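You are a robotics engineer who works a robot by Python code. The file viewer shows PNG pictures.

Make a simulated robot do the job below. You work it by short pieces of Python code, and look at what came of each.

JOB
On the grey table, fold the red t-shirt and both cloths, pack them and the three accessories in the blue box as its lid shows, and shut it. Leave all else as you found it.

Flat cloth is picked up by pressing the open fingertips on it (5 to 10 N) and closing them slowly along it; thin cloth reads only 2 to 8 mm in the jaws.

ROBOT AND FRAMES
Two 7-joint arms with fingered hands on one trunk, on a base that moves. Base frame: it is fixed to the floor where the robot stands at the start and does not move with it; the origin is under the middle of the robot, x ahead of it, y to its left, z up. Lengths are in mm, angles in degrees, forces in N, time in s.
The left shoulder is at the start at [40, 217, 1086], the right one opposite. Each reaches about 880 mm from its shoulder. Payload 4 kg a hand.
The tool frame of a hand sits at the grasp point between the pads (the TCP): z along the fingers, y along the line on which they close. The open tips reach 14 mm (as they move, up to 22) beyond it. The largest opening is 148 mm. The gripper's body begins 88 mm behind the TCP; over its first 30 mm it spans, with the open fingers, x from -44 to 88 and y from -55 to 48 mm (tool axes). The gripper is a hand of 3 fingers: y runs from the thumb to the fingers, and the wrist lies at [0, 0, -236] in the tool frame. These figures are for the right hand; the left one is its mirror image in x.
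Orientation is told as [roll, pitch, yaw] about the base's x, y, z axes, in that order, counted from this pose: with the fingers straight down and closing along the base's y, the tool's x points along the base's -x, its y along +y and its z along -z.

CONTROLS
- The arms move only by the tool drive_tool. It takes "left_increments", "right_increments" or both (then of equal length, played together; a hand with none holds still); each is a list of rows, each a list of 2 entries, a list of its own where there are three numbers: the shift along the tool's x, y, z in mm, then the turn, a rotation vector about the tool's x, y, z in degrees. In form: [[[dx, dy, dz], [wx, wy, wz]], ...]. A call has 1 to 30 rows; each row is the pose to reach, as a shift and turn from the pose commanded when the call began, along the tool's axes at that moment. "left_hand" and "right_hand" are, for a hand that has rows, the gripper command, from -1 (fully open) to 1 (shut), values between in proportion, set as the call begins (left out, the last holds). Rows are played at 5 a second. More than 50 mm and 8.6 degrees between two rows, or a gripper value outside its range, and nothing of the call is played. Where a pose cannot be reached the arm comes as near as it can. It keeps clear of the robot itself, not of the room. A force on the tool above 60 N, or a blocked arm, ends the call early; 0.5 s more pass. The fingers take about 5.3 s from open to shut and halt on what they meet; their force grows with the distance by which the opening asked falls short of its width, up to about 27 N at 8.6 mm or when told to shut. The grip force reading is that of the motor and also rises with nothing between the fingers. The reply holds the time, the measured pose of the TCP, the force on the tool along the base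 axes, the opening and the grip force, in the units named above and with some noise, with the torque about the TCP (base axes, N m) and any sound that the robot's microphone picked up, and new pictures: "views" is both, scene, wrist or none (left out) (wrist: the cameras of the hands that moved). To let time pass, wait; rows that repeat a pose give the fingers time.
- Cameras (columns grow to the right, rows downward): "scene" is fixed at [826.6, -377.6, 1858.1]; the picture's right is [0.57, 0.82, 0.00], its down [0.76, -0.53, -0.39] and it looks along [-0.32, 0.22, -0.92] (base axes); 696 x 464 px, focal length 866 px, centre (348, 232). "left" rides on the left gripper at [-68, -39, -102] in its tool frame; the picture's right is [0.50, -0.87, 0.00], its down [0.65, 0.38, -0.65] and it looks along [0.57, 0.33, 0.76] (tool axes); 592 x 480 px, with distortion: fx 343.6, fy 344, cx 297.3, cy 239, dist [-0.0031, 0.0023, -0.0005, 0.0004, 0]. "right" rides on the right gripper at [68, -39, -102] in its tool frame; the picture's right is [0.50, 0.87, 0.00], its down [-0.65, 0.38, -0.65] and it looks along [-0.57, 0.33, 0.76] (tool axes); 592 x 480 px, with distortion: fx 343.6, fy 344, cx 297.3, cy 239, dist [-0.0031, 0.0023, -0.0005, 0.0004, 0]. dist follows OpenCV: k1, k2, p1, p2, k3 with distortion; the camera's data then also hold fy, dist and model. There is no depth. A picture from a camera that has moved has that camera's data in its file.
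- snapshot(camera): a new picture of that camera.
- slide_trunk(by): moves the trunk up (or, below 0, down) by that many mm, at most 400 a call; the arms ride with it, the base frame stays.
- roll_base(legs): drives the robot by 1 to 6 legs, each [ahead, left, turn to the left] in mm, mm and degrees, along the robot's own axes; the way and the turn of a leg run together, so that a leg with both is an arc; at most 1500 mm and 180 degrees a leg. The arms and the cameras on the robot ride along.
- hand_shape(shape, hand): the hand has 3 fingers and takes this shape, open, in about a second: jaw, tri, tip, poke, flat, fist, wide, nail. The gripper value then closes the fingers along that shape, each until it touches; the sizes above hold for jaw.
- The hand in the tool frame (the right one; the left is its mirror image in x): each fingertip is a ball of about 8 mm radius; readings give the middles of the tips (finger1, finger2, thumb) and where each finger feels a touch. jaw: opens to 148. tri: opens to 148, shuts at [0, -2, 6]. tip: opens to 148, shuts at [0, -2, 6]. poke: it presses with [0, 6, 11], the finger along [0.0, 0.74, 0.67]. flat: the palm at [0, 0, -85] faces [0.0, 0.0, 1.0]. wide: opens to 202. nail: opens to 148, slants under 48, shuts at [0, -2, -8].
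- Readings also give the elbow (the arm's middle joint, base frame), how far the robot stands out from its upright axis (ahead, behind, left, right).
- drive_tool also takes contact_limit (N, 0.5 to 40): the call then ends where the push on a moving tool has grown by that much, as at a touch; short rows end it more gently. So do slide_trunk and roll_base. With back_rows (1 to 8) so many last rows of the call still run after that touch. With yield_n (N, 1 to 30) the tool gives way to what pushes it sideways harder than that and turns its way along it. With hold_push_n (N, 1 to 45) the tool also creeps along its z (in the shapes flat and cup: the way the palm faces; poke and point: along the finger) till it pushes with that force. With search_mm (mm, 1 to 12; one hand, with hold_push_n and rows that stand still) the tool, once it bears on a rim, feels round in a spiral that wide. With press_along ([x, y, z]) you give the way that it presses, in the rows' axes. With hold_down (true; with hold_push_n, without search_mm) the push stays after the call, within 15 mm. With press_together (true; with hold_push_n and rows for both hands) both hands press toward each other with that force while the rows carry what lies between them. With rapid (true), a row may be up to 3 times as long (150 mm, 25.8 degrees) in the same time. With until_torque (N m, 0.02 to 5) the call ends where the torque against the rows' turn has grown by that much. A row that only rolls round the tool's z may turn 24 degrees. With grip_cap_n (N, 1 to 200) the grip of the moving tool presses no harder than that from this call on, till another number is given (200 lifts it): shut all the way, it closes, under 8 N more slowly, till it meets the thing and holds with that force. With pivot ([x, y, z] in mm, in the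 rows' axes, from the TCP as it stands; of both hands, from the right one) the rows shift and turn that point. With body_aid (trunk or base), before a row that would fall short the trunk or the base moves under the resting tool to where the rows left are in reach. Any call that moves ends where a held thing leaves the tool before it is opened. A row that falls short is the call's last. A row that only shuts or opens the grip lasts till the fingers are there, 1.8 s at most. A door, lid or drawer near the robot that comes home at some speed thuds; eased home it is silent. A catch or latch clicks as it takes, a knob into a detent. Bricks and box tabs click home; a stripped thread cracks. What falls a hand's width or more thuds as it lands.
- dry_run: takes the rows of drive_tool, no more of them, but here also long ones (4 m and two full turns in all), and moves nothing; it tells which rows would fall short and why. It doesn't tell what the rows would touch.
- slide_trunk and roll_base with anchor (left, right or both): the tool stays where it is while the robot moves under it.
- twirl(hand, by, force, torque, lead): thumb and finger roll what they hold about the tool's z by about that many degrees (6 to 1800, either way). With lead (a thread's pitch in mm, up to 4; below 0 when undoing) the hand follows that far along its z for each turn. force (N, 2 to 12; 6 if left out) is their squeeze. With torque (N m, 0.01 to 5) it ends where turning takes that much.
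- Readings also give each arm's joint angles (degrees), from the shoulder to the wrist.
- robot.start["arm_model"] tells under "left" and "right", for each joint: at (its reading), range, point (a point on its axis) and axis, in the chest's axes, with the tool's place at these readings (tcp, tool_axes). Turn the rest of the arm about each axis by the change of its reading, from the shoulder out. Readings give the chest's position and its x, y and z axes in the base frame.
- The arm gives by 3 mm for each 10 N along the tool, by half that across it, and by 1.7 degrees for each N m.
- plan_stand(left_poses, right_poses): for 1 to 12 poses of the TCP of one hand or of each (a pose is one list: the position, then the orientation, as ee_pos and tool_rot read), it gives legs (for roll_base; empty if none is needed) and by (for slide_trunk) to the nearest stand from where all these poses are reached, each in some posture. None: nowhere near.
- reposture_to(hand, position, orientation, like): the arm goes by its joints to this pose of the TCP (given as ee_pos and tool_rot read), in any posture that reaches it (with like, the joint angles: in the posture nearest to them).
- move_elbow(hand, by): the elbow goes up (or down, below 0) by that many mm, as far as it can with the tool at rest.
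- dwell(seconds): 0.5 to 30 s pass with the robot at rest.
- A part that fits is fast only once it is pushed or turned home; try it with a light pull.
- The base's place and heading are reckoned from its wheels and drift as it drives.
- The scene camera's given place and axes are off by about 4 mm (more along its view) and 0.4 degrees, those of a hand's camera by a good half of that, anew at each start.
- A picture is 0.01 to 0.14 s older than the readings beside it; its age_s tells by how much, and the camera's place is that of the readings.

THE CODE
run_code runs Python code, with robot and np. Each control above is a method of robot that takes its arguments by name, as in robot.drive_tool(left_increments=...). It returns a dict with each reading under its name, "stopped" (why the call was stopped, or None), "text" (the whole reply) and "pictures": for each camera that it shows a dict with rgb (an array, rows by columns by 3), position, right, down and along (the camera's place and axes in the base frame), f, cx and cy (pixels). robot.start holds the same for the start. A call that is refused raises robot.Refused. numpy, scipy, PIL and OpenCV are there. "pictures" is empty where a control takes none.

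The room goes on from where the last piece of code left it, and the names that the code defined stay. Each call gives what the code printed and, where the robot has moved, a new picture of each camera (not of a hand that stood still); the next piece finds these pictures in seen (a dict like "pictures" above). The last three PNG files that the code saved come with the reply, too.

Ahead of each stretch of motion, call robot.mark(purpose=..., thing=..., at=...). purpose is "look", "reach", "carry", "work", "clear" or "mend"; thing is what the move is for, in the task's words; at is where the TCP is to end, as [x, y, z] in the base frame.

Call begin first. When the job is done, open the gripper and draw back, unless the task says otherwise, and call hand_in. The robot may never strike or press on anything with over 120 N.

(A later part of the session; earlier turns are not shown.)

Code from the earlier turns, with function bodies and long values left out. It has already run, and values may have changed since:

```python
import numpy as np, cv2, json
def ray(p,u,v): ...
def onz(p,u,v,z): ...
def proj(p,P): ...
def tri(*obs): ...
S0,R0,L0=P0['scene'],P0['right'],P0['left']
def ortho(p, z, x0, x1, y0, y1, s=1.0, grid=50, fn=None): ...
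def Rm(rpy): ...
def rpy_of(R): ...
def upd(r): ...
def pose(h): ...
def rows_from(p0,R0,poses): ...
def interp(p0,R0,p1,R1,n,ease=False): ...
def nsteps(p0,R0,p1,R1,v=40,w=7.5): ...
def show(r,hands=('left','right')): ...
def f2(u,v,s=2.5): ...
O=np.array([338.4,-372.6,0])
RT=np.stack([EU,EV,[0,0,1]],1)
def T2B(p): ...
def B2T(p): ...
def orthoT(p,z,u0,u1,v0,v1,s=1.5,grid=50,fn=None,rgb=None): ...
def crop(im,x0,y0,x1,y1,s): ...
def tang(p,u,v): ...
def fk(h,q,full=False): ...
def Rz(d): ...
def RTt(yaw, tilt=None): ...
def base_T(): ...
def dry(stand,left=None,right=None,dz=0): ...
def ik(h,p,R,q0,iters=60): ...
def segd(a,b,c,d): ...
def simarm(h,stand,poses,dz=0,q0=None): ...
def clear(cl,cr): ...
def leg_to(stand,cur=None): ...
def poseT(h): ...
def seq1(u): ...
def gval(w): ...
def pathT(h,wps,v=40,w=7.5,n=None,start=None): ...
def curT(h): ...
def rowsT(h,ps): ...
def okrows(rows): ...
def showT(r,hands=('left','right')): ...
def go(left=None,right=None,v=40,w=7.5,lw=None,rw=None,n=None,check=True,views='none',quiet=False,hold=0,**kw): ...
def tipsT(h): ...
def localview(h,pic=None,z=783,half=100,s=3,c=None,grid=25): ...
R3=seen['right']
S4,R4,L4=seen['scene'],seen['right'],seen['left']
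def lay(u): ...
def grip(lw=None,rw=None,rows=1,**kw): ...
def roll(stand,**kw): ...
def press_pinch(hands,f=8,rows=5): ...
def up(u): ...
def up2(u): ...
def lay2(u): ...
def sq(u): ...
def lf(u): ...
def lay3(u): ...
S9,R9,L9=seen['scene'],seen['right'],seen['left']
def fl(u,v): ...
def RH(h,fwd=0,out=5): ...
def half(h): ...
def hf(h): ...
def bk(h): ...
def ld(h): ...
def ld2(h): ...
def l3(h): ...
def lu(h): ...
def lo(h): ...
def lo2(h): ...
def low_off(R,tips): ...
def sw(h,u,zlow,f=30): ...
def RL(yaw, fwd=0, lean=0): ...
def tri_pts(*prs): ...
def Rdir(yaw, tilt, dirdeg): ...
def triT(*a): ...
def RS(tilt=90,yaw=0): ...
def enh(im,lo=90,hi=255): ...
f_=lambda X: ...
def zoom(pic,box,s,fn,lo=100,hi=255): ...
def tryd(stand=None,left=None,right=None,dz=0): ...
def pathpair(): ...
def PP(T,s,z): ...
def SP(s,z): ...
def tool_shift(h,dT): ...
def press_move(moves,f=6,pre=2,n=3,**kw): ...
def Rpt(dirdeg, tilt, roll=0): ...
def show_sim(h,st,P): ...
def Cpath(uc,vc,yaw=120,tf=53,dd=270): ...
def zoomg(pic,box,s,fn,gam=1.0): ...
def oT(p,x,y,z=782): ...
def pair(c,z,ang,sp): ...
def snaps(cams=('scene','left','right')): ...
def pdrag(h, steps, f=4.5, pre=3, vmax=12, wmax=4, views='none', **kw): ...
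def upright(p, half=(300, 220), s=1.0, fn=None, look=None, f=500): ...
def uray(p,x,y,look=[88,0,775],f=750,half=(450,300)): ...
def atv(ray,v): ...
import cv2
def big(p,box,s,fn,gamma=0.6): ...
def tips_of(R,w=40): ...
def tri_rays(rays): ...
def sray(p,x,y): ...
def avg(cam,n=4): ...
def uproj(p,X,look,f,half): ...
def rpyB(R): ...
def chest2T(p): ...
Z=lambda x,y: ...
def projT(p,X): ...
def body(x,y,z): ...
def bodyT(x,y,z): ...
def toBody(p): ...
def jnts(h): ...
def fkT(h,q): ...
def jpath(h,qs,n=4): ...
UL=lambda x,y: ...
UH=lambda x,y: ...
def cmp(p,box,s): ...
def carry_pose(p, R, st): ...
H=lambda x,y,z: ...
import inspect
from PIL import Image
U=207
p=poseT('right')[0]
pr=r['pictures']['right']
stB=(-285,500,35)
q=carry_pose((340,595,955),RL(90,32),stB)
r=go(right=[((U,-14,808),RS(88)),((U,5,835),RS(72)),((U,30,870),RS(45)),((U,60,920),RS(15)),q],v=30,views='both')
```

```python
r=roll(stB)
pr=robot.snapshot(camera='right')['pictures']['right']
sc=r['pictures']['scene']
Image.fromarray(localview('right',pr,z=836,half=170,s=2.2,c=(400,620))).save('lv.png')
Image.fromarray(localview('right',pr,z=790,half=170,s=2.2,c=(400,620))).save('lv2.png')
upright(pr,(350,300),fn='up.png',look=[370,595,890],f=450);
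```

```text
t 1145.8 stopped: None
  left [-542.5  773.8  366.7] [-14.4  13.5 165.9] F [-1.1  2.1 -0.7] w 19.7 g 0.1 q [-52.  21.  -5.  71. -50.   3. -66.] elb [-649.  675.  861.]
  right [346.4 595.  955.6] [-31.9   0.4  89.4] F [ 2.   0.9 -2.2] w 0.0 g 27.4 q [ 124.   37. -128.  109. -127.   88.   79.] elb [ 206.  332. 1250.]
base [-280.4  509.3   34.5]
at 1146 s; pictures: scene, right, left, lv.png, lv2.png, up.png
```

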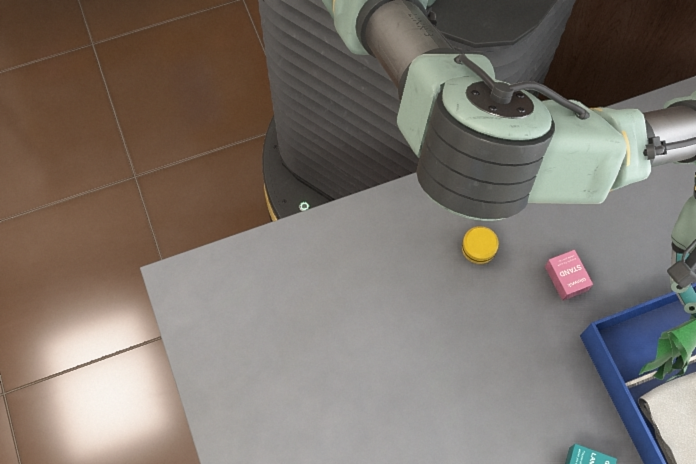

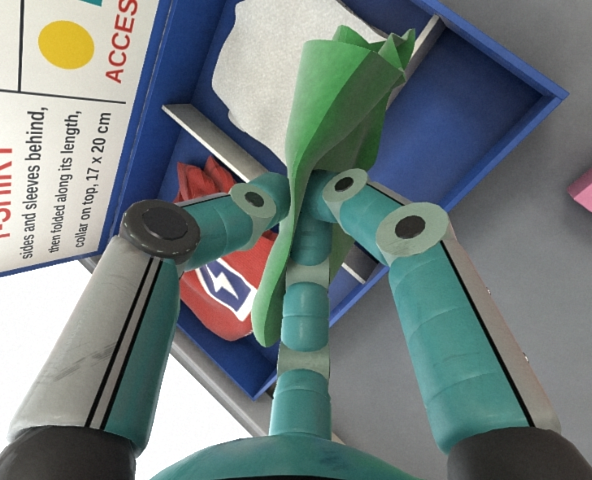

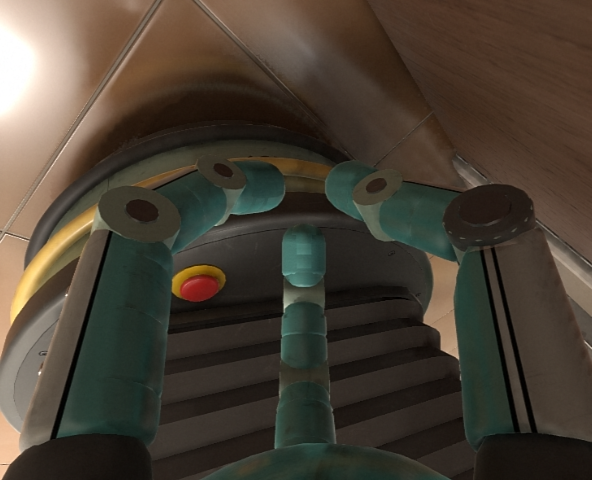

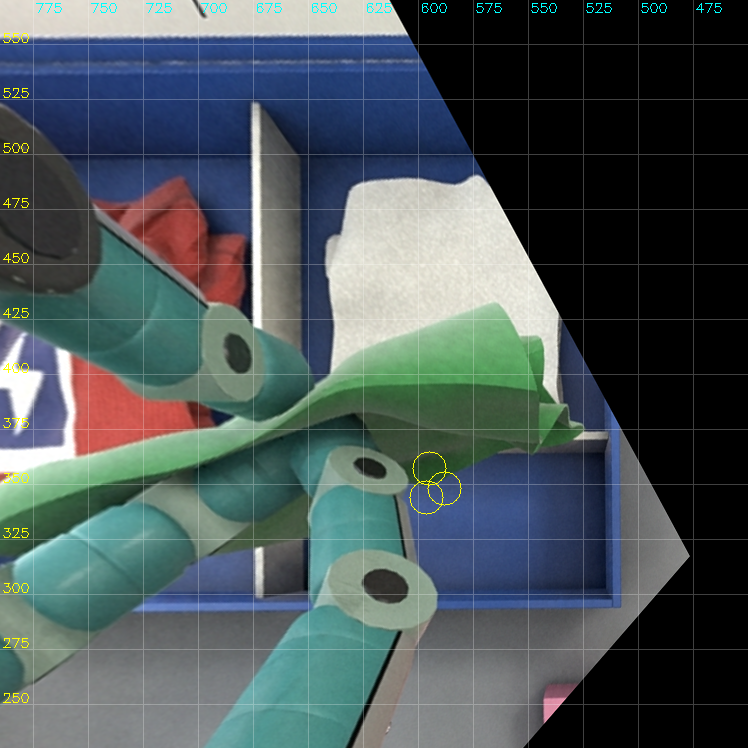

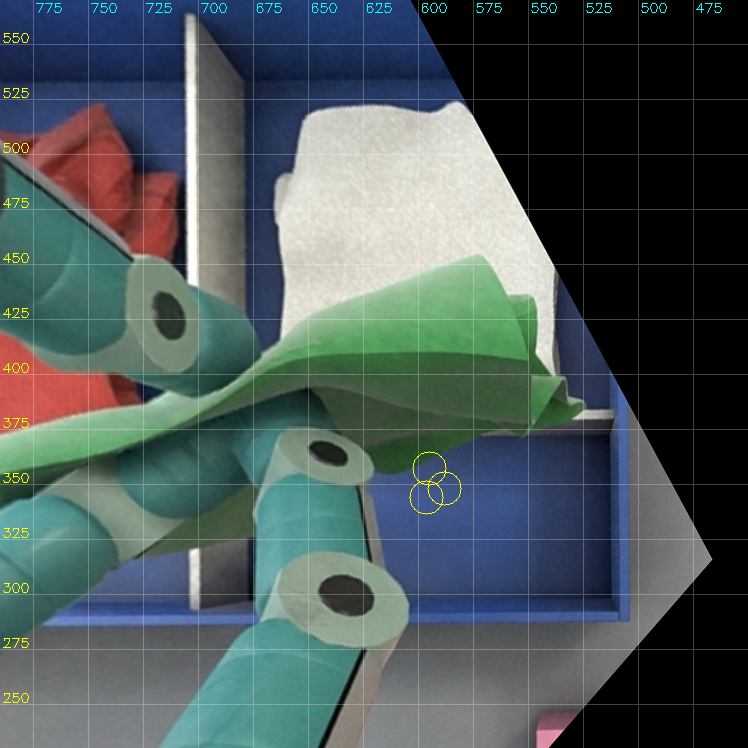

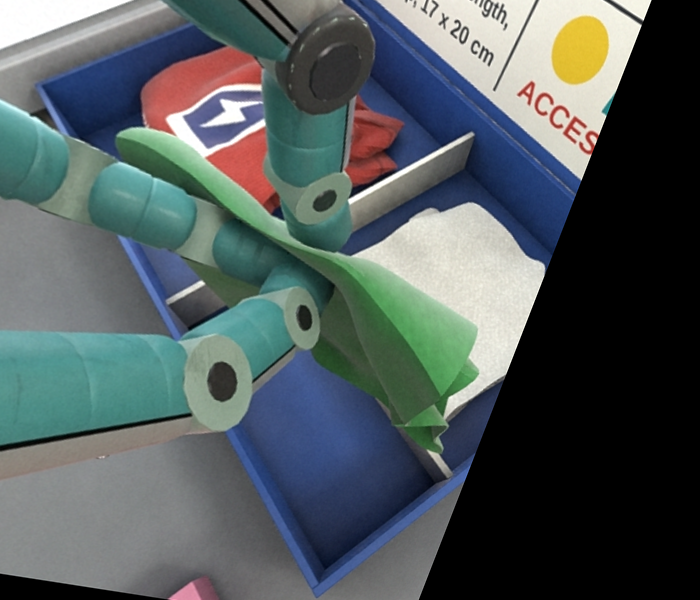

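```python
sc=avg('scene') if 'avg' in globals() else sc
print(type(sc))
zoom(sc,(620,310,696,410),9,'z1.png')
zoom(pr,(270,10,440,200),5,'z2.png')
```

```text
<class 'dict'>
at 1147 s; pictures: z1.png, z2.png
```

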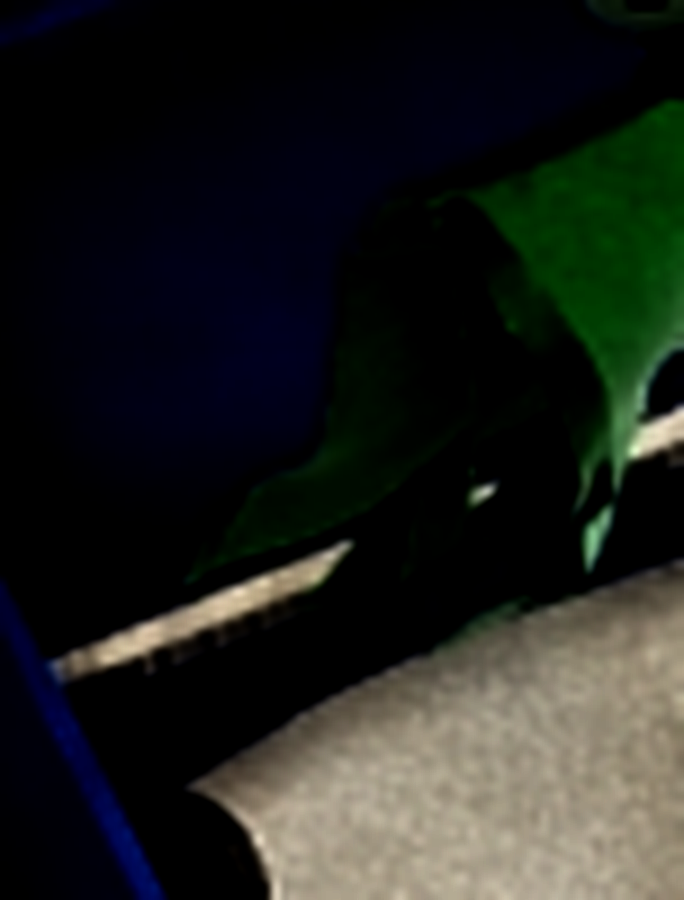

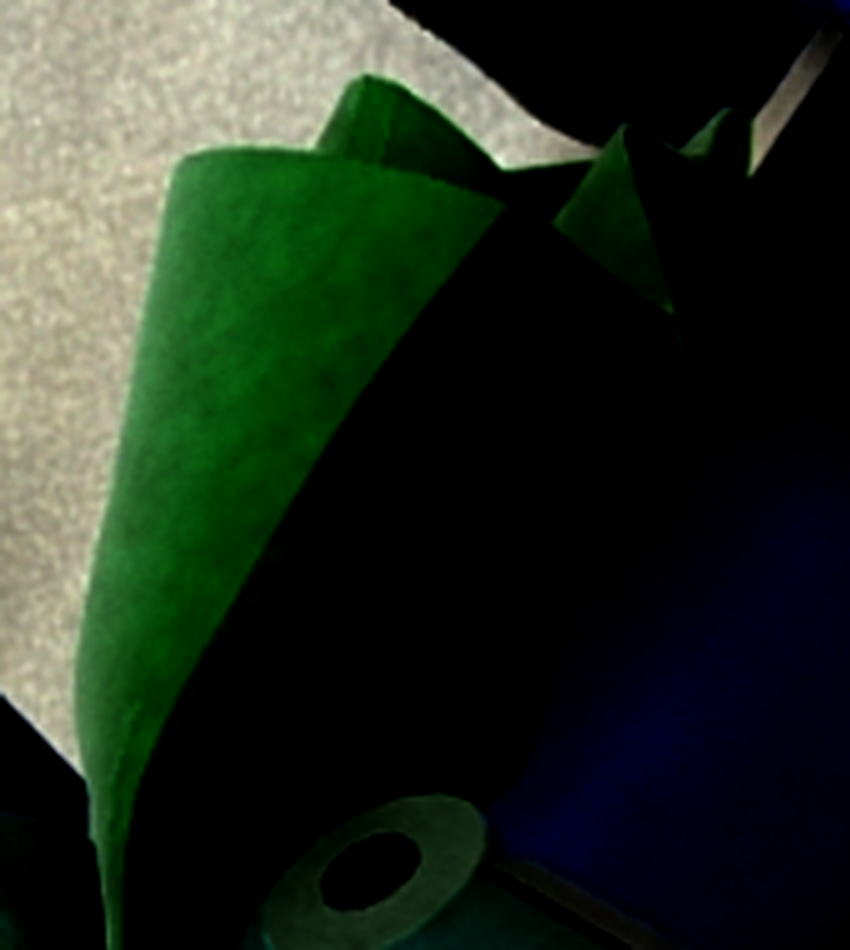

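```python
V=598
r=go(right=[((440,V,950),RL(90,44)),((502,V,925),RL(90,48)),((503,V,912),RL(90,48))],v=25,views='both')
pr=r['pictures']['right']
upright(pr,(350,300),fn='up.png',look=[490,597,840],f=450);
```

```text
t 1148.9 stopped: None
  right [503.  597.3 911.9] [-47.9  -0.1  90. ] F [ 2.6  0.5 -1.3] w 0.0 g 27.5 q [ 110.   36. -131.   86. -144.   72.   81.] elb [ 230.  360. 1186.]
at 1149 s; pictures: scene, right, up.png
```

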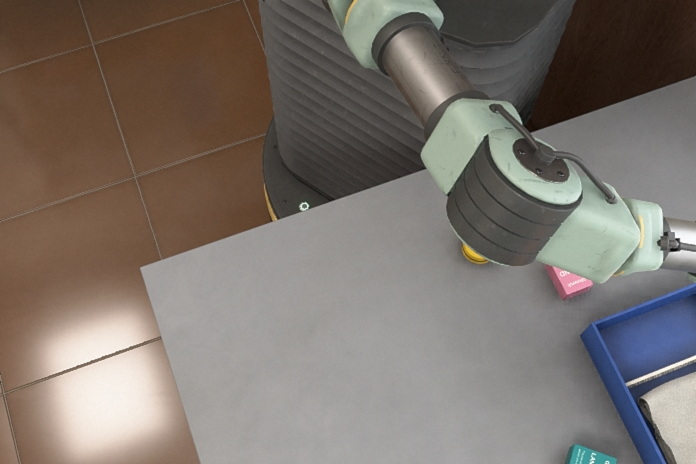

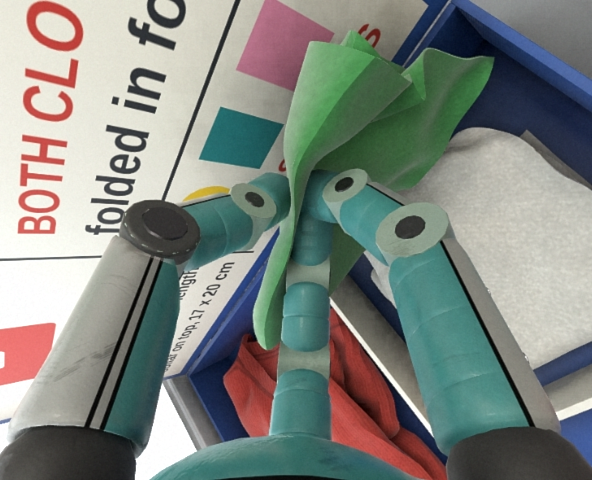

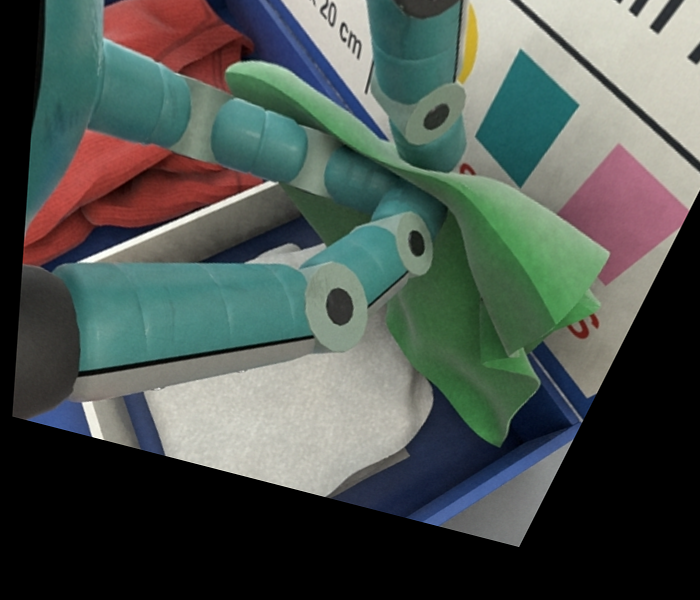

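```python
r=go(right=[((498,V,897),RL(90,48)),((482,V,880),RL(90,48)),((462,V,861),RL(90,47))],v=15,views='wrist')
upright(r['pictures']['right'],(350,300),fn='up0.png',look=[470,597,820],f=450);
r=go(right=[((441,V,843),RL(90,44)),((421,V,831),RL(90,40))],v=15,views='both')
pr=r['pictures']['right']
upright(pr,(350,300),fn='up.png',look=[450,597,810],f=450);
Image.fromarray(localview('right',pr,z=803,half=120,s=3,c=(450,600))).save('lv.png')
```

```text
t 1150.5 stopped: None
  right [461.8 597.6 861.5] [-46.8   0.1  90. ] F [ 3.5  1.5 -2. ] w 0.0 g 26.6 q [ 107.   36. -132.   94. -151.   76.   90.] elb [ 234.  362. 1166.]
t 1151.8 stopped: None
  right [420.8 597.2 831. ] [-40.1  -0.2  89.9] F [ 2.6  1.1 -1.7] w 0.0 g 27.1 q [ 106.   36. -132.   99. -147.   76.   91.] elb [ 235.  361. 1161.]
at 1152 s; pictures: scene, right, up0.png, up.png, lv.png
```

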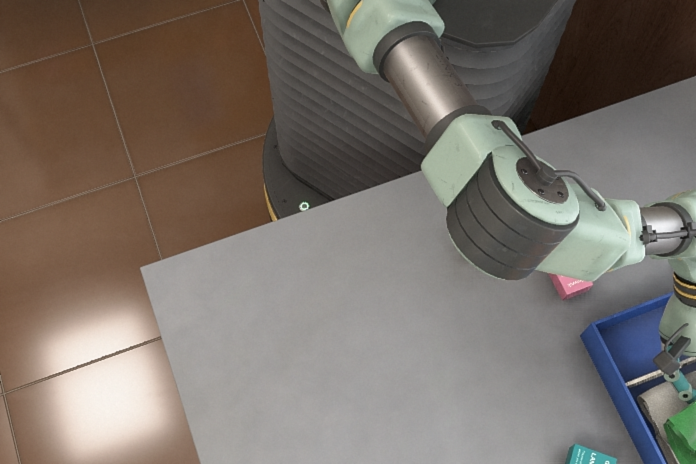

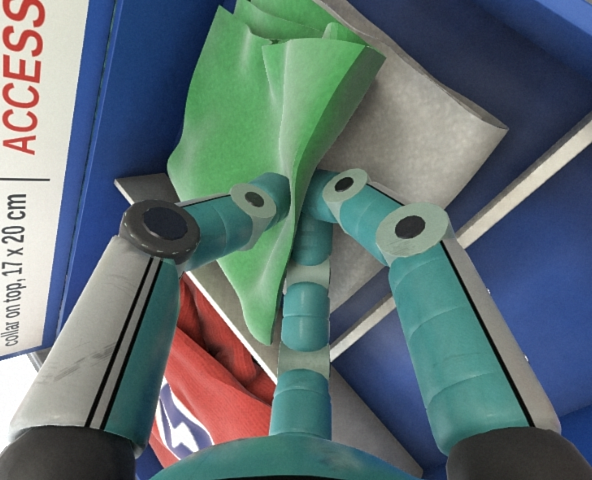

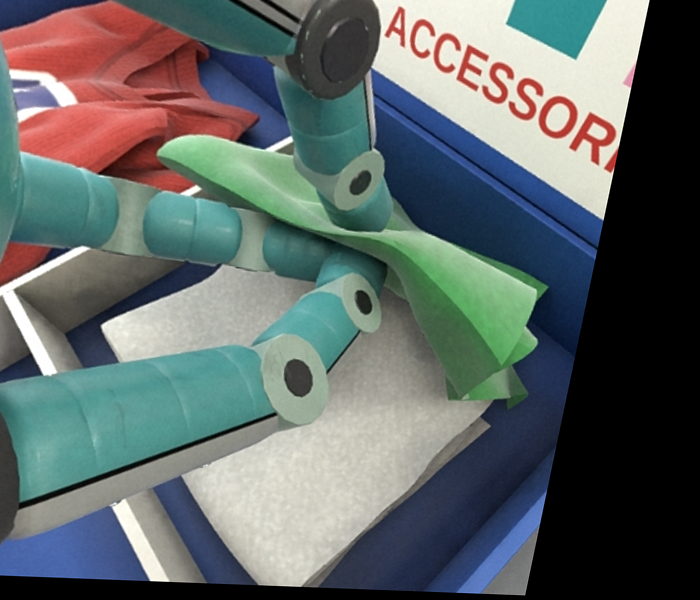

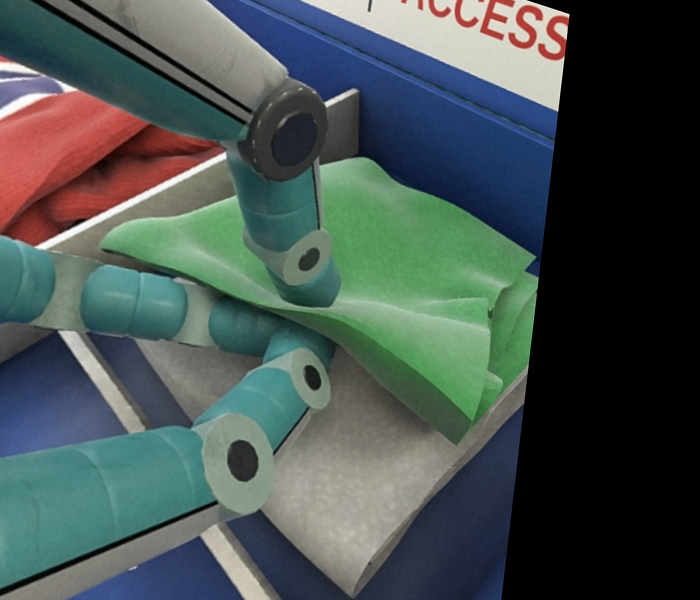

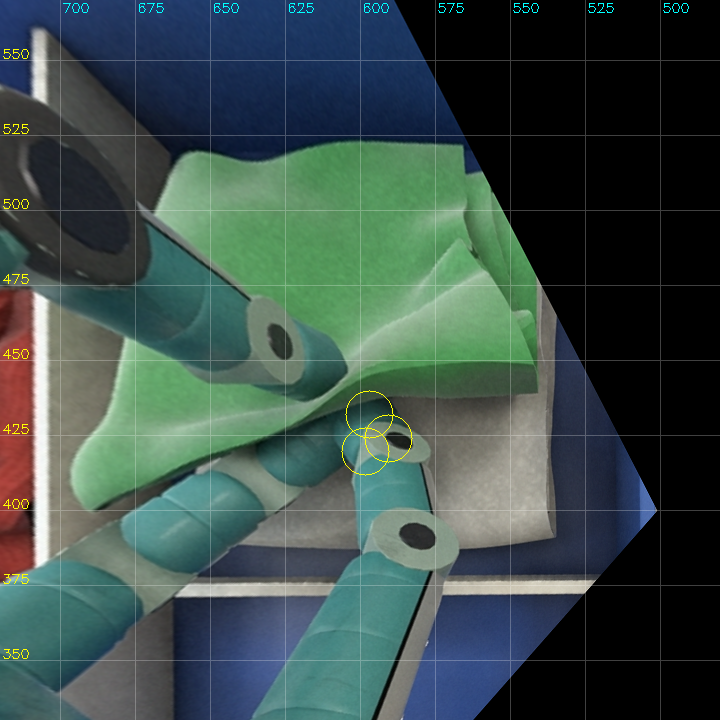

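```python
r=go(right=[((405,V,835),RL(80,35))],v=8,w=3,views='both')
pr=r['pictures']['right']
upright(pr,(350,300),fn='up.png',look=[450,597,810],f=450);
Image.fromarray(localview('right',pr,z=803,half=120,s=3,c=(450,600))).save('lv.png')
```

```text
t 1153.4 stopped: None
  right [405.  597.5 835. ] [-34.5  -5.7  81.9] F [ 2.4  1.4 -1.9] w 0.0 g 26.9 q [ 106.   38. -128.   99. -142.   78.   95.] elb [ 236.  351. 1160.]
at 1153 s; pictures: scene, right, up.png, lv.png
```

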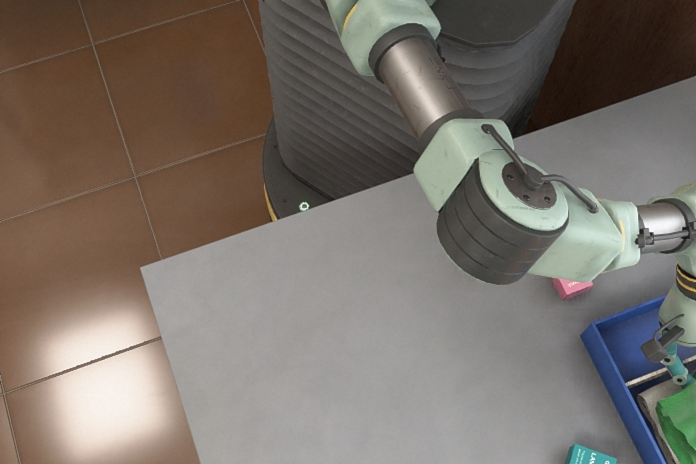

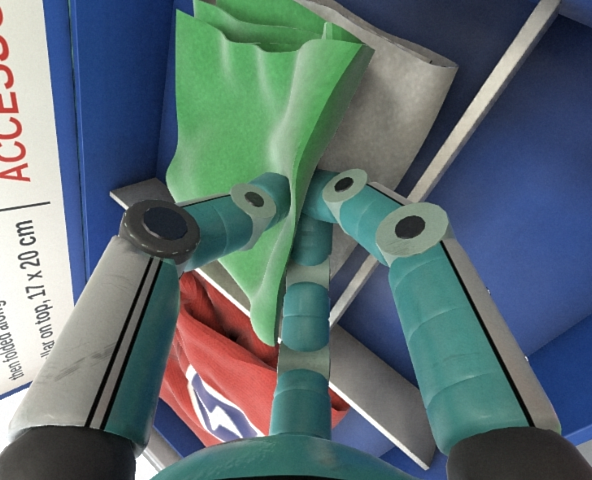

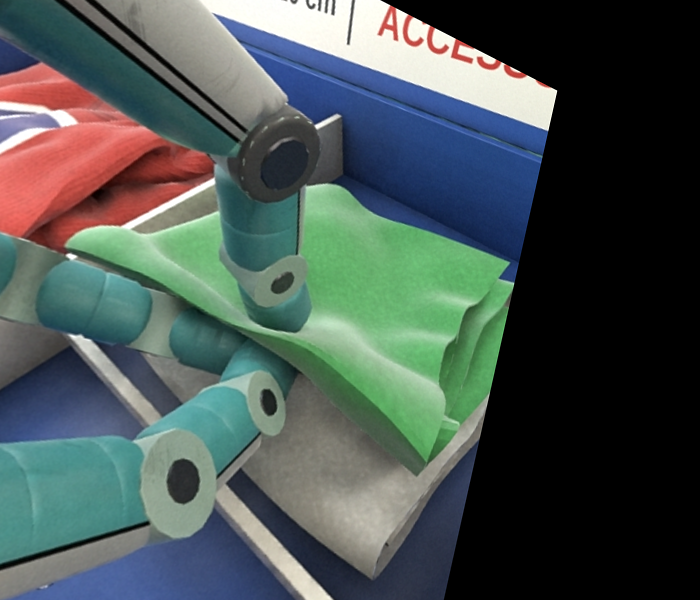

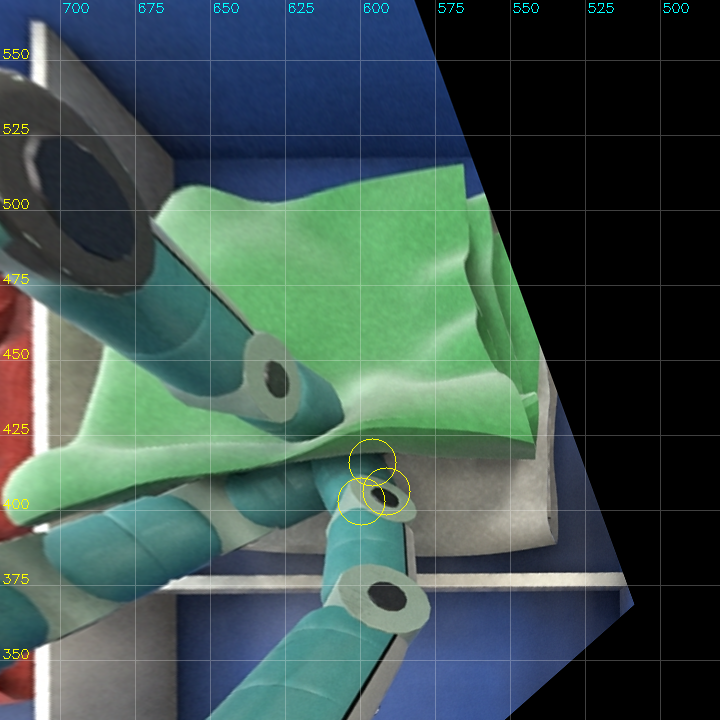

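```python
robot.mark(purpose='clear',thing='green cloth',at=T2B([400,580,935]).tolist())
r=go(right=[((410,V,835),RL(80,34))],n=10,rw=56,views='wrist')
upright(r['pictures']['right'],(350,300),fn='up0.png',look=[430,597,810],f=450);
r=go(right=[((398,V,845),RL(80,33)),((383,V,868),RL(80,31))],v=12,views='wrist')
upright(r['pictures']['right'],(350,300),fn='up.png',look=[430,597,810],f=450);
Image.fromarray(localview('right',r['pictures']['right'],z=803,half=120,s=3,c=(450,600))).save('lv.png')
```

```text
t 1155.6 stopped: None
  right [410.1 598.9 838. ] [-33.4  -5.5  81.9] F [2.5 1.5 2.9] w 58.3 g 0.0 q [ 106.   38. -127.   97. -139.   77.   92.] elb [ 236.  351. 1160.]
t 1157.6 stopped: None
  right [382.6 597.4 867.9] [-30.9  -5.3  81.5] F [ 2.2  0.6 -2.1] w 57.8 g 0.1 q [ 110.   39. -126.  102. -135.   82.   90.] elb [ 231.  342. 1182.]
at 1158 s; pictures: scene, right, up0.png, up.png, lv.png
```

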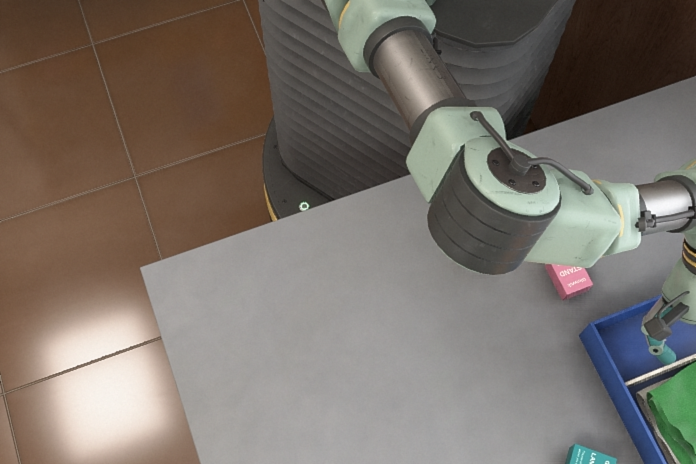

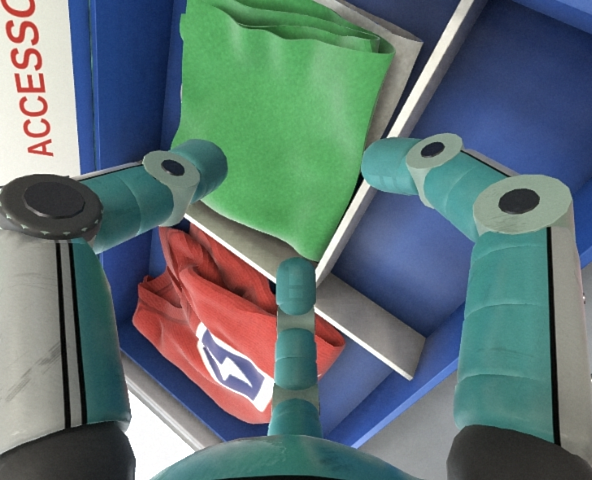

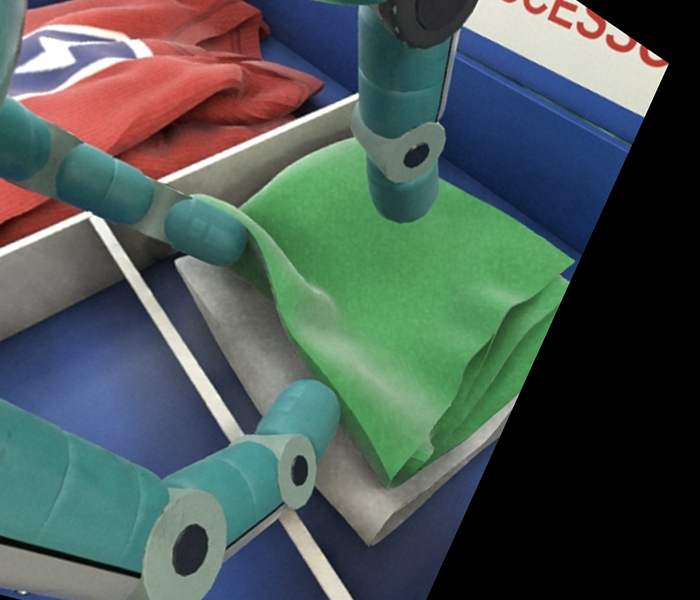

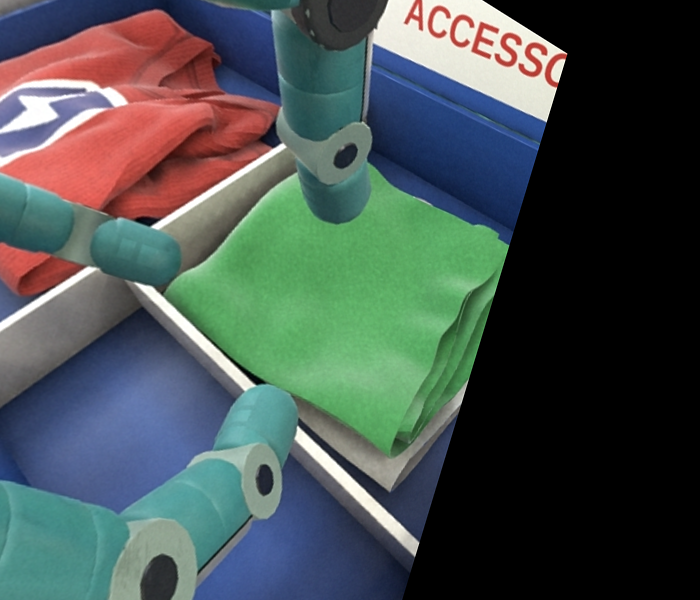

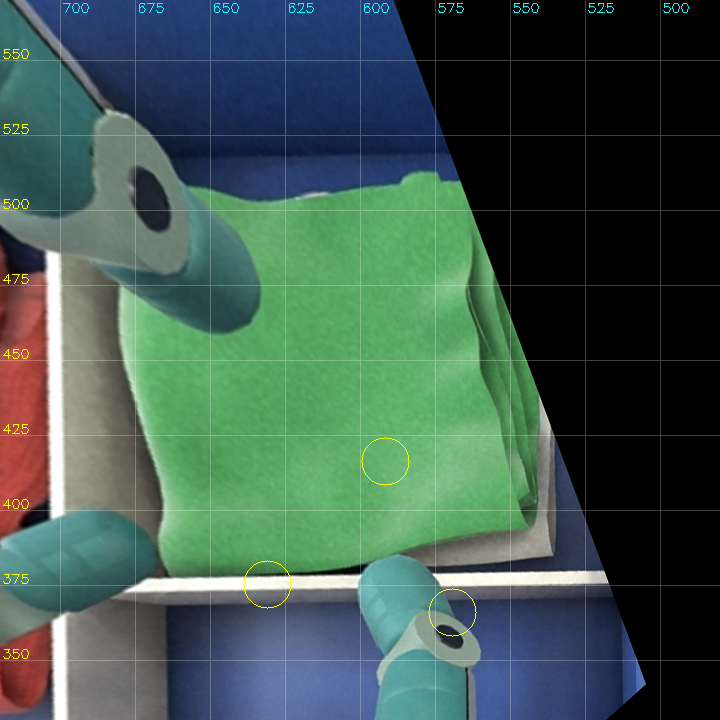

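```python
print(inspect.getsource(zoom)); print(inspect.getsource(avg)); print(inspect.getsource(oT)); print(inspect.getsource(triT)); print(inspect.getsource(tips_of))
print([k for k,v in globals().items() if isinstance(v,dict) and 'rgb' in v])
s0=robot.start['pictures']['scene']
sc=avg('scene')
def crop(p,box,s,fn):
    im=Image.fromarray(np.clip(p['rgb'],0,255).astype('u1')).crop(box); im=im.resize((im.width*s,im.height*s),Image.BICUBIC)
    if fn: im.save(fn)
    return im
crop(sc,(440,200,620,320),7,'z1.png')
crop(sc,(550,420,640,464),10,'z2.png')
```

```text
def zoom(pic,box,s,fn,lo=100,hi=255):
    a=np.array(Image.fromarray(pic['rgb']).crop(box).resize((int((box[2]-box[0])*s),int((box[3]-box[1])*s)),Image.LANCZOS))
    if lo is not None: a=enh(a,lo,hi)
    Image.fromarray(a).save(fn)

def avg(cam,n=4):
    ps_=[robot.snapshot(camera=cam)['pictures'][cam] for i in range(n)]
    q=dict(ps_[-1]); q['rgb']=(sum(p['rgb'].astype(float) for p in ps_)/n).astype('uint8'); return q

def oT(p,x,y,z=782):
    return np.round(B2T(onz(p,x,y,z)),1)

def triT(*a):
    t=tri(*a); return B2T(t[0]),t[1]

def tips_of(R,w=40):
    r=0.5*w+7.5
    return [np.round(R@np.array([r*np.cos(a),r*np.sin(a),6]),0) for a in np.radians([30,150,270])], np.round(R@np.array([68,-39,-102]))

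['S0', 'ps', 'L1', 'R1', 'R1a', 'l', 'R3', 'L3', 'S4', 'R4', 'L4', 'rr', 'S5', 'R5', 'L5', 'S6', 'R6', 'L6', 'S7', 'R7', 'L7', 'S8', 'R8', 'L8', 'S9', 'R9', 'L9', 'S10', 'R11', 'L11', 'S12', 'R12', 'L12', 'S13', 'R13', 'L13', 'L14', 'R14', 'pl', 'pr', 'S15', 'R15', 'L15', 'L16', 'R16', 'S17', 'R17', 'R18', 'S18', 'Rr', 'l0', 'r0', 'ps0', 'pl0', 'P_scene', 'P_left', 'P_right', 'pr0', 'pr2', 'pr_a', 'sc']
at 1158 s; pictures: z1.png, z2.png
```

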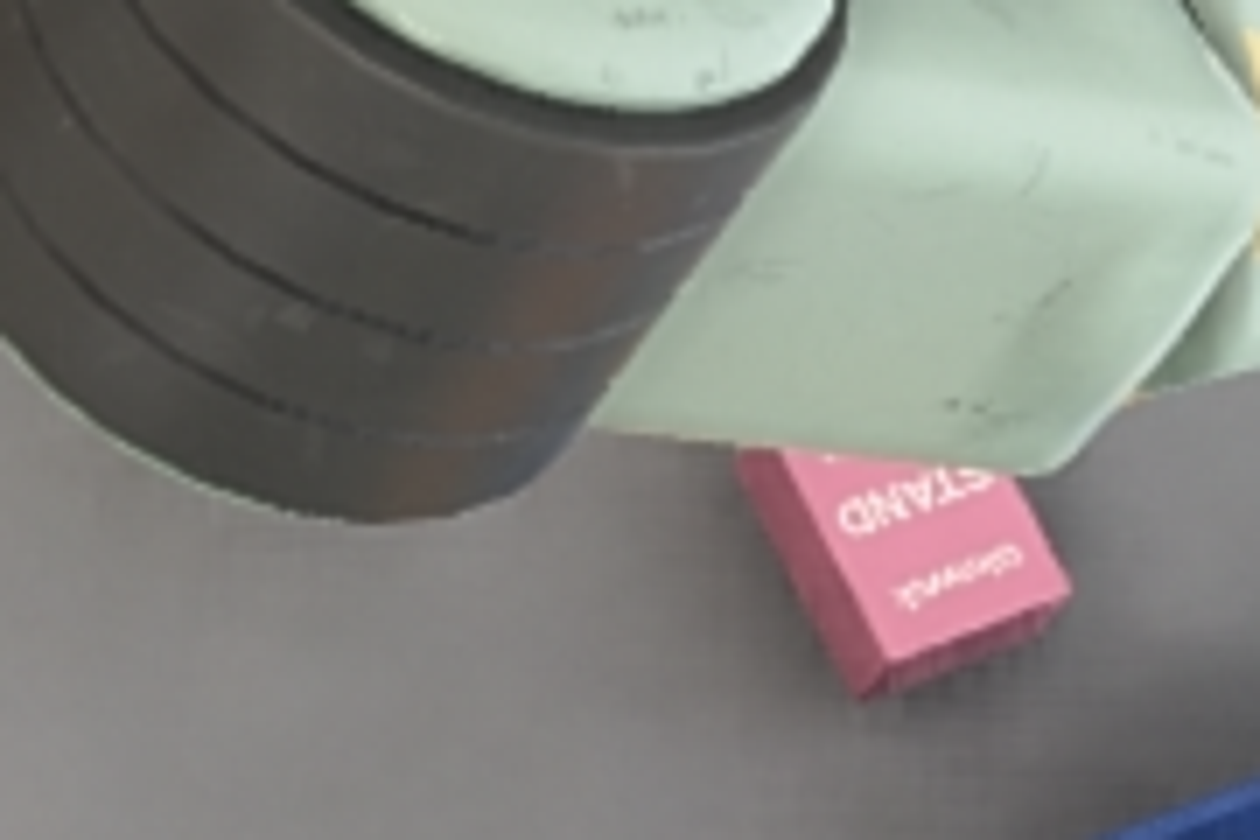

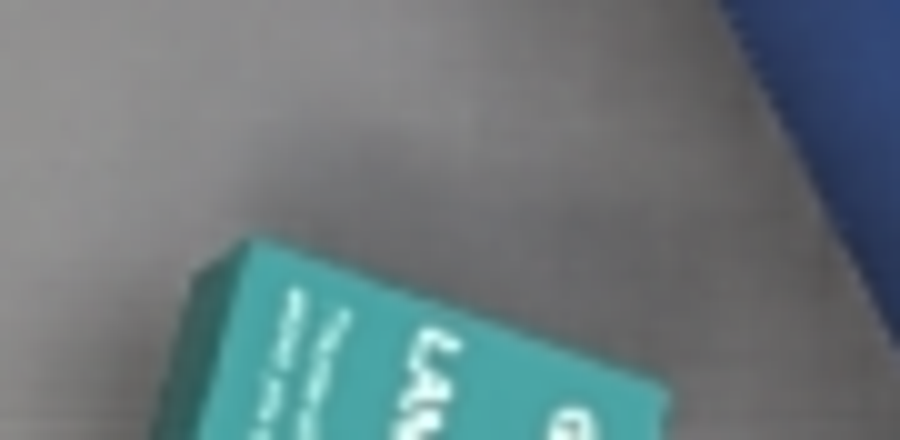

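```python
crop(S0,(440,200,620,320),7,'z1.png')
def height(p,top,bot):
    b=oT(p,*bot,z=780)
    best=min(((np.linalg.norm(oT(p,*top,z=z)[:2]-b[:2]),z) for z in np.arange(785,850,0.5)))
    return b,best
print(height(sc,(440+888/7-.5,200+663/7-.5),(440+858/7-.5,200+701/7-.5)))
print(height(sc,(550+25.2-.5,420+23.5-.5),(550+19.3-.5,420+27.8-.5)))
# which stored pictures see the accessories?
for nm,P in {'jar':[138,430,800],'pink':[213,520,800],'teal':[450,437,800],'lidacc':[548,600,900]}.items():
    out=[]
    for k,v in list(globals().items()):
        if isinstance(v,dict) and 'rgb' in v and v['rgb'].shape[1]==592:
            w=T2B(P); d=(w-v['position'])@np.array(v['along'])
            if d>0:
                x,y=proj(v,w[None])[0]
                if 10<x<582 and 10<y<470: out.append((k,int(x),int(y),int(d)))
    print(nm,out)
```

```text
(array([242.1, 501.5, 780. ]), (np.float64(0.4123105625617771), np.float64(803.0)))
(array([415.5, 424. , 780. ]), (np.float64(0.28284271247460296), np.float64(811.0)))
jar [('l', 32, 69, 143), ('L4', 143, 29, 255), ('rr', 396, 271, 441), ('L9', 142, 57, 209), ('R12', 31, 148, 367), ('R14', 183, 435, 438), ('R15', 126, 193, 220), ('R16', 271, 438, 404), ('R17', 279, 445, 381), ('R18', 133, 368, 351), ('l0', 186, 224, 263), ('r0', 161, 285, 391)]
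pink [('R1', 468, 74, 382), ('R1a', 468, 74, 382), ('rr', 347, 314, 517), ('R11', 135, 442, 457), ('R14', 103, 403, 452), ('R16', 219, 463, 463), ('R18', 49, 379, 383), ('l0', 55, 84, 178), ('r0', 70, 266, 406)]
teal [('R1', 303, 184, 523), ('R1a', 303, 184, 523), ('R3', 534, 376, 290), ('R4', 337, 192, 349), ('rr', 186, 409, 420), ('R9', 452, 264, 328), ('R11', 132, 254, 450), ('R14', 15, 227, 353), ('R16', 10, 440, 409), ('R17', 15, 429, 402), ('pr0', 380, 128, 606)]
lidacc [('R1', 360, 291, 597), ('R1a', 360, 291, 597), ('R4', 419, 333, 429), ('R9', 525, 443, 362), ('pr0', 405, 185, 782)]
at 1158 s; pictures: z1.png
```

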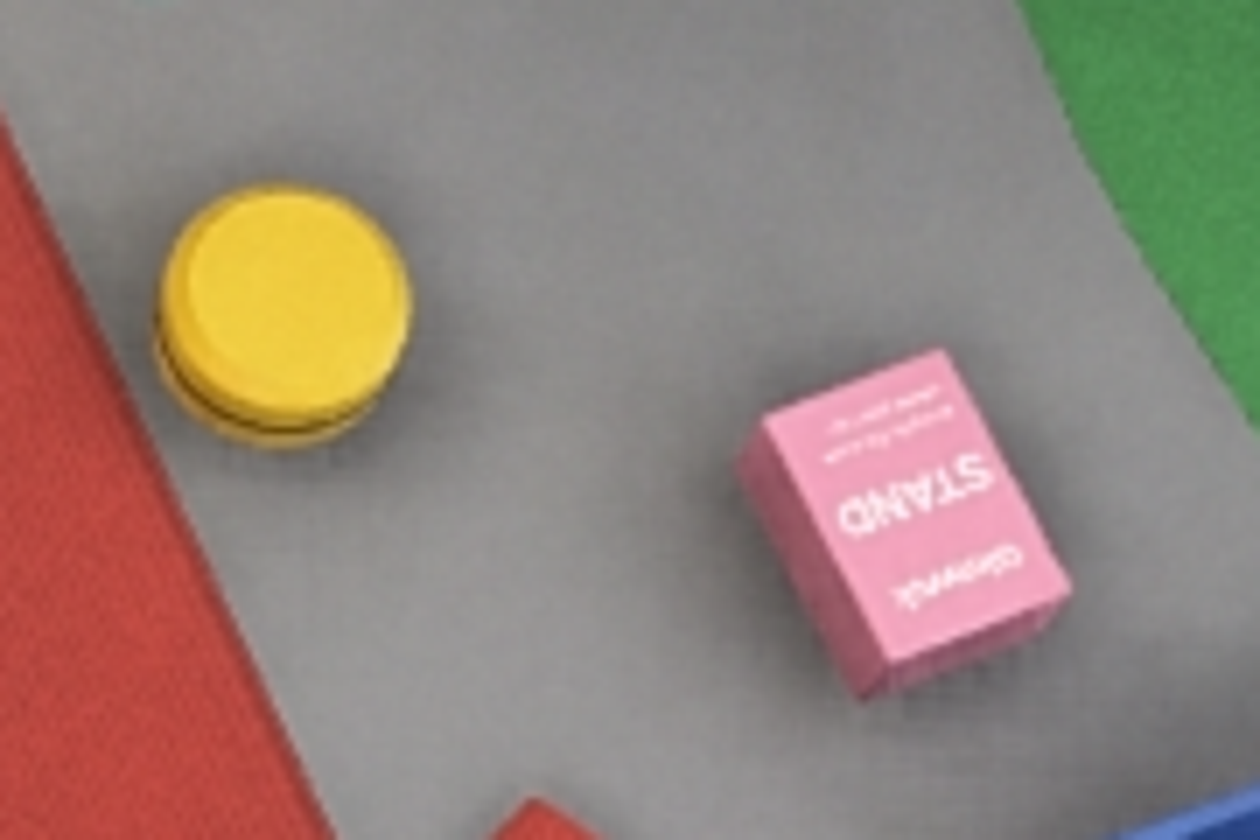

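```python
f=lambda x,y:(440+x/7-.5,200+y/7-.5)
pk=[oT(S0,*f(*c),z=803) for c in[(763,417),(942,345),(1075,592),(888,663)]]
print(np.array(pk),[np.linalg.norm(pk[i]-pk[(i+1)%4]) for i in range(4)],np.mean(pk,0))
jr=[oT(S0,*f(*c),z=805) for c in[(163,305),(414,305),(288,182),(290,425)]]
print(np.array(jr),np.linalg.norm(jr[0]-jr[1]))
def lidview(p,u=548,s=2.5,fn=None):
    vs=900-(np.arange(int(410*s))+.5)/s; zs=1110-(np.arange(int(290*s))+.5)/s
    Z,V_=np.meshgrid(zs,vs,indexing='ij')
    Pw=O+np.stack([u+(Z.ravel()-836)*0.05,V_.ravel(),Z.ravel()],1)@RT.T
    uv=proj(p,Pw).astype('f4')
    im=cv2.remap(p['rgb'],uv[:,0].reshape(Z.shape),uv[:,1].reshape(Z.shape),cv2.INTER_CUBIC)
    if fn: Image.fromarray(im).save(fn)
    return im
lidview(R4,fn='lid.png')
a=crop(R3,(470,310,592,440),4,None); b=crop(R4,(290,150,390,240),5,None); c=crop(L9,(70,0,220,120),4,None)
W=Image.new('RGB',(a.width+b.width+c.width,520)); W.paste(a,(0,0)); W.paste(b,(a.width,0)); W.paste(c,(a.width+b.width,0)); W.save('z2.png')
```

```text
[[190.7 501.6 803. ]
 [189.8 539.3 803. ]
 [242.5 539.9 803. ]
 [242.5 501.6 803. ]] [np.float64(37.71074117542633), np.float64(52.703415449095885), np.float64(38.299999999999955), np.float64(51.80000000000001)] [216.4 520.6 803. ]
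[[130.6 405.9 805. ]
 [147.5 449.8 805. ]
 [116.1 438.2 805. ]
 [161.1 418.1 805. ]] 47.04062074420366
at 1158 s; pictures: lid.png, z2.png
```

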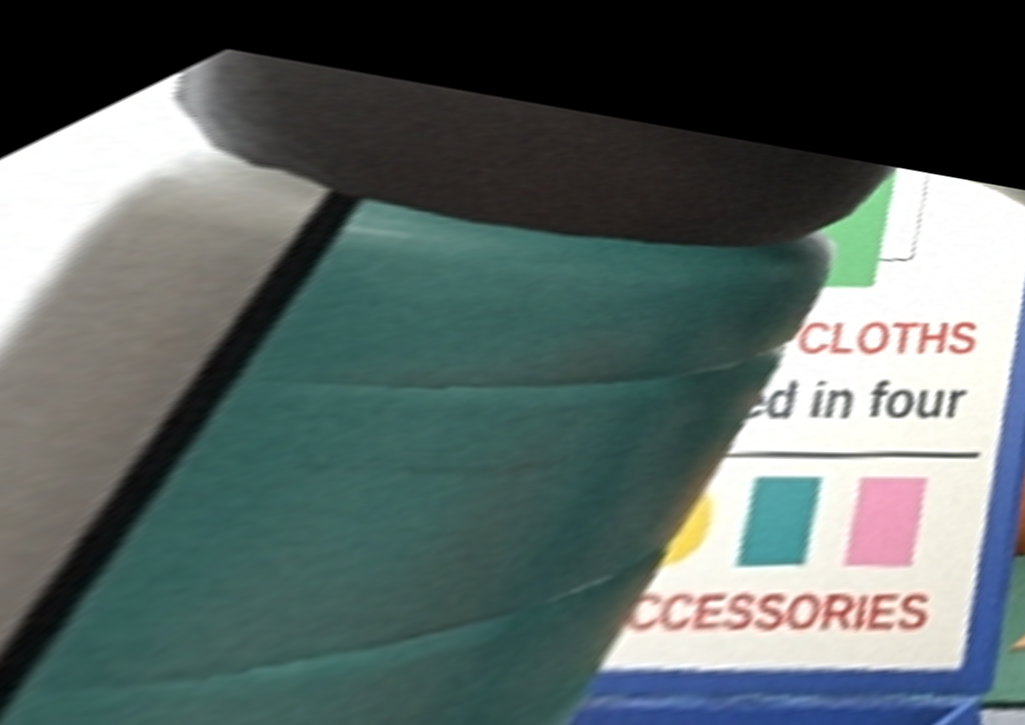

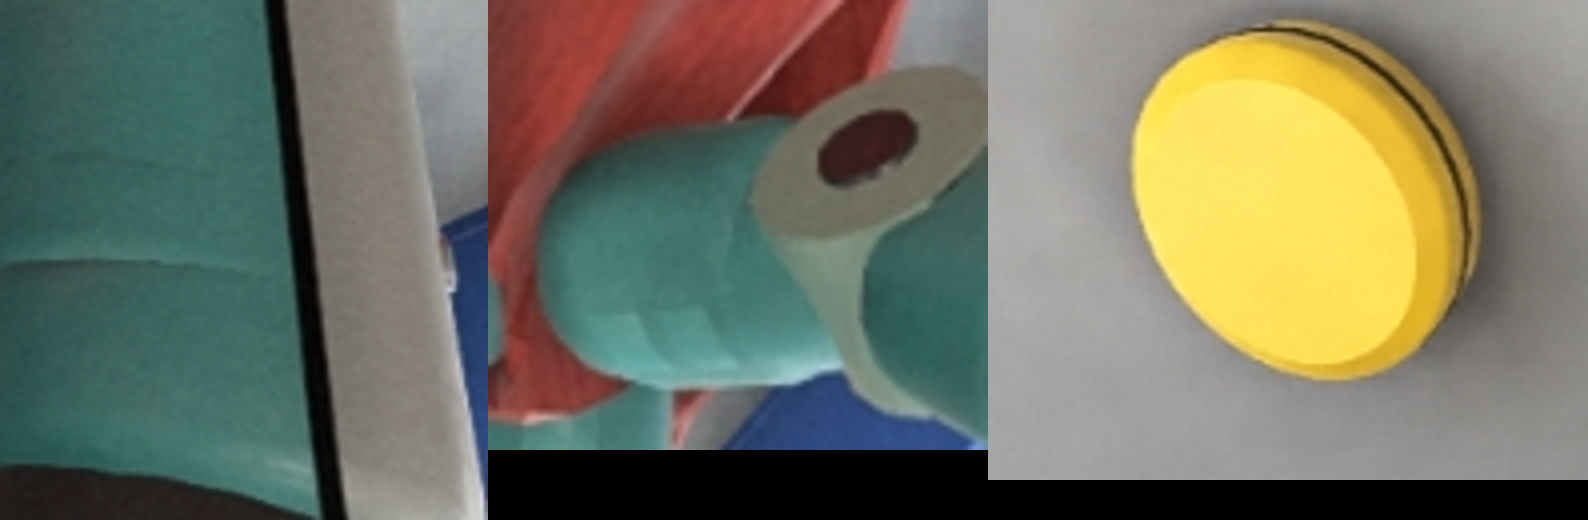

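```python
Cc=np.array([68,-39,-102.]); rt_=np.array([0.5,0.866,0]); al_=np.array([-0.57,0.33,0.76]); al_/=np.linalg.norm(al_); dn_=np.cross(al_,rt_); print(dn_)
def toolray(x,y): return al_+rt_*(x-297.3)/343.6+dn_*(y-239)/344
def on_x(x,y,X):
    d=toolray(x,y); t=(X-Cc[0])/d[0]; return Cc+t*d
print('w58 thumb', on_x(172,167,8), on_x(55,197,10), on_x(207,166,0))
print('w66 thumb', on_x(164,163,8), on_x(45,200,10), on_x(198,162,0))
print('w0 thumb', on_x(253,198,8), on_x(161,222,10))
print([k for k in r.keys()])
print({k:v for k,v in r.items() if k not in('pictures','text')})
```

```text
[-0.7  0.4 -0.7]
w58 thumb [  8.  -45.5 -14.5] [ 10.  -61.7 -44.3] [  0.  -36.5   6.8]
w66 thumb [  8.  -47.9 -14.3] [ 10.  -62.7 -46. ] [  0.  -39.8   6.6]
w0 thumb [  8.  -20.4 -11.6] [ 10.  -41.7 -39.6]
['stopped', 'text', 't', 'left_ee_pos', 'left_tool_rot', 'left_wrist_force', 'left_torque', 'left_width', 'left_grip_force', 'left_shape', 'left_fingertips', 'left_joint angles', 'left_elbow', 'right_ee_pos', 'right_tool_rot', 'right_wrist_force', 'right_torque', 'right_width', 'right_grip_force', 'right_shape', 'right_fingertips', 'right_joint angles', 'right_elbow', "right joints allow a turn about the tool's z of", 'trunk travel left (down, up)', 'robot x, y, heading', 'stands out', 'chest position', 'chest axes', 'stops so far', 'pictures']
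{'stopped': None, 't': 1157.6, 'left_ee_pos': [-4.1, 507.9, 366.9], 'left_tool_rot': [-14.4, 13.5, 152.1], 'left_wrist_force': [-0.7, 2.4, -0.7], 'left_torque': [-0.41, -0.16, -0.15], 'left_width': 19.7, 'left_grip_force': 0.1, 'left_shape': 'jaw', 'left_fingertips': [[-14.8, 8.9, 5.5], [14.7, 9.3, 6.6], [0.0, -17.9, 6.0]], 'left_joint angles': [-52.0, 21.5, -5.2, 71.5, -50.2, 2.9, -66.1], 'left_elbow': [-132.0, 438.0, 861.0], 'right_ee_pos': [852.5, 116.3, 867.9], 'right_tool_rot': [-30.9, -5.3, 67.7], 'right_wrist_force': [2.3, 0.1, -2.1], 'right_torque': [-0.04, 0.15, -0.03], 'right_width': 57.8, 'right_grip_force': 0.1, 'right_shape': 'jaw', 'right_fingertips': [[31.8, 18.2, 6.2], [-30.8, 17.9, 6.2], [-0.2, -35.9, 6.2]], 'right_joint angles': [110.4, 38.7, -125.8, 102.2, -135.4, 81.7, 90.5], 'right_elbow': [644.0, -96.0, 1182.0], "right joints allow a turn about the tool's z of": [110.0, -270.0], 'trunk travel left (down, up)': [-265.0, 241.0], 'robot x, y, heading': [187.6, 188.9, 20.7], 'stands out': [640.0, 280.0, 480.0, 500.0], 'chest position': [188.8, 187.5, 1093.3], 'chest axes': [[0.9359, 0.3522, -0.0016], [-0.3522, 0.9359, -0.0001], [0.0015, 0.0006, 1.0]], 'stops so far': '1, the hardest at 63 N'}
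at 1158 s; pictures: none, as the robot has not moved
```

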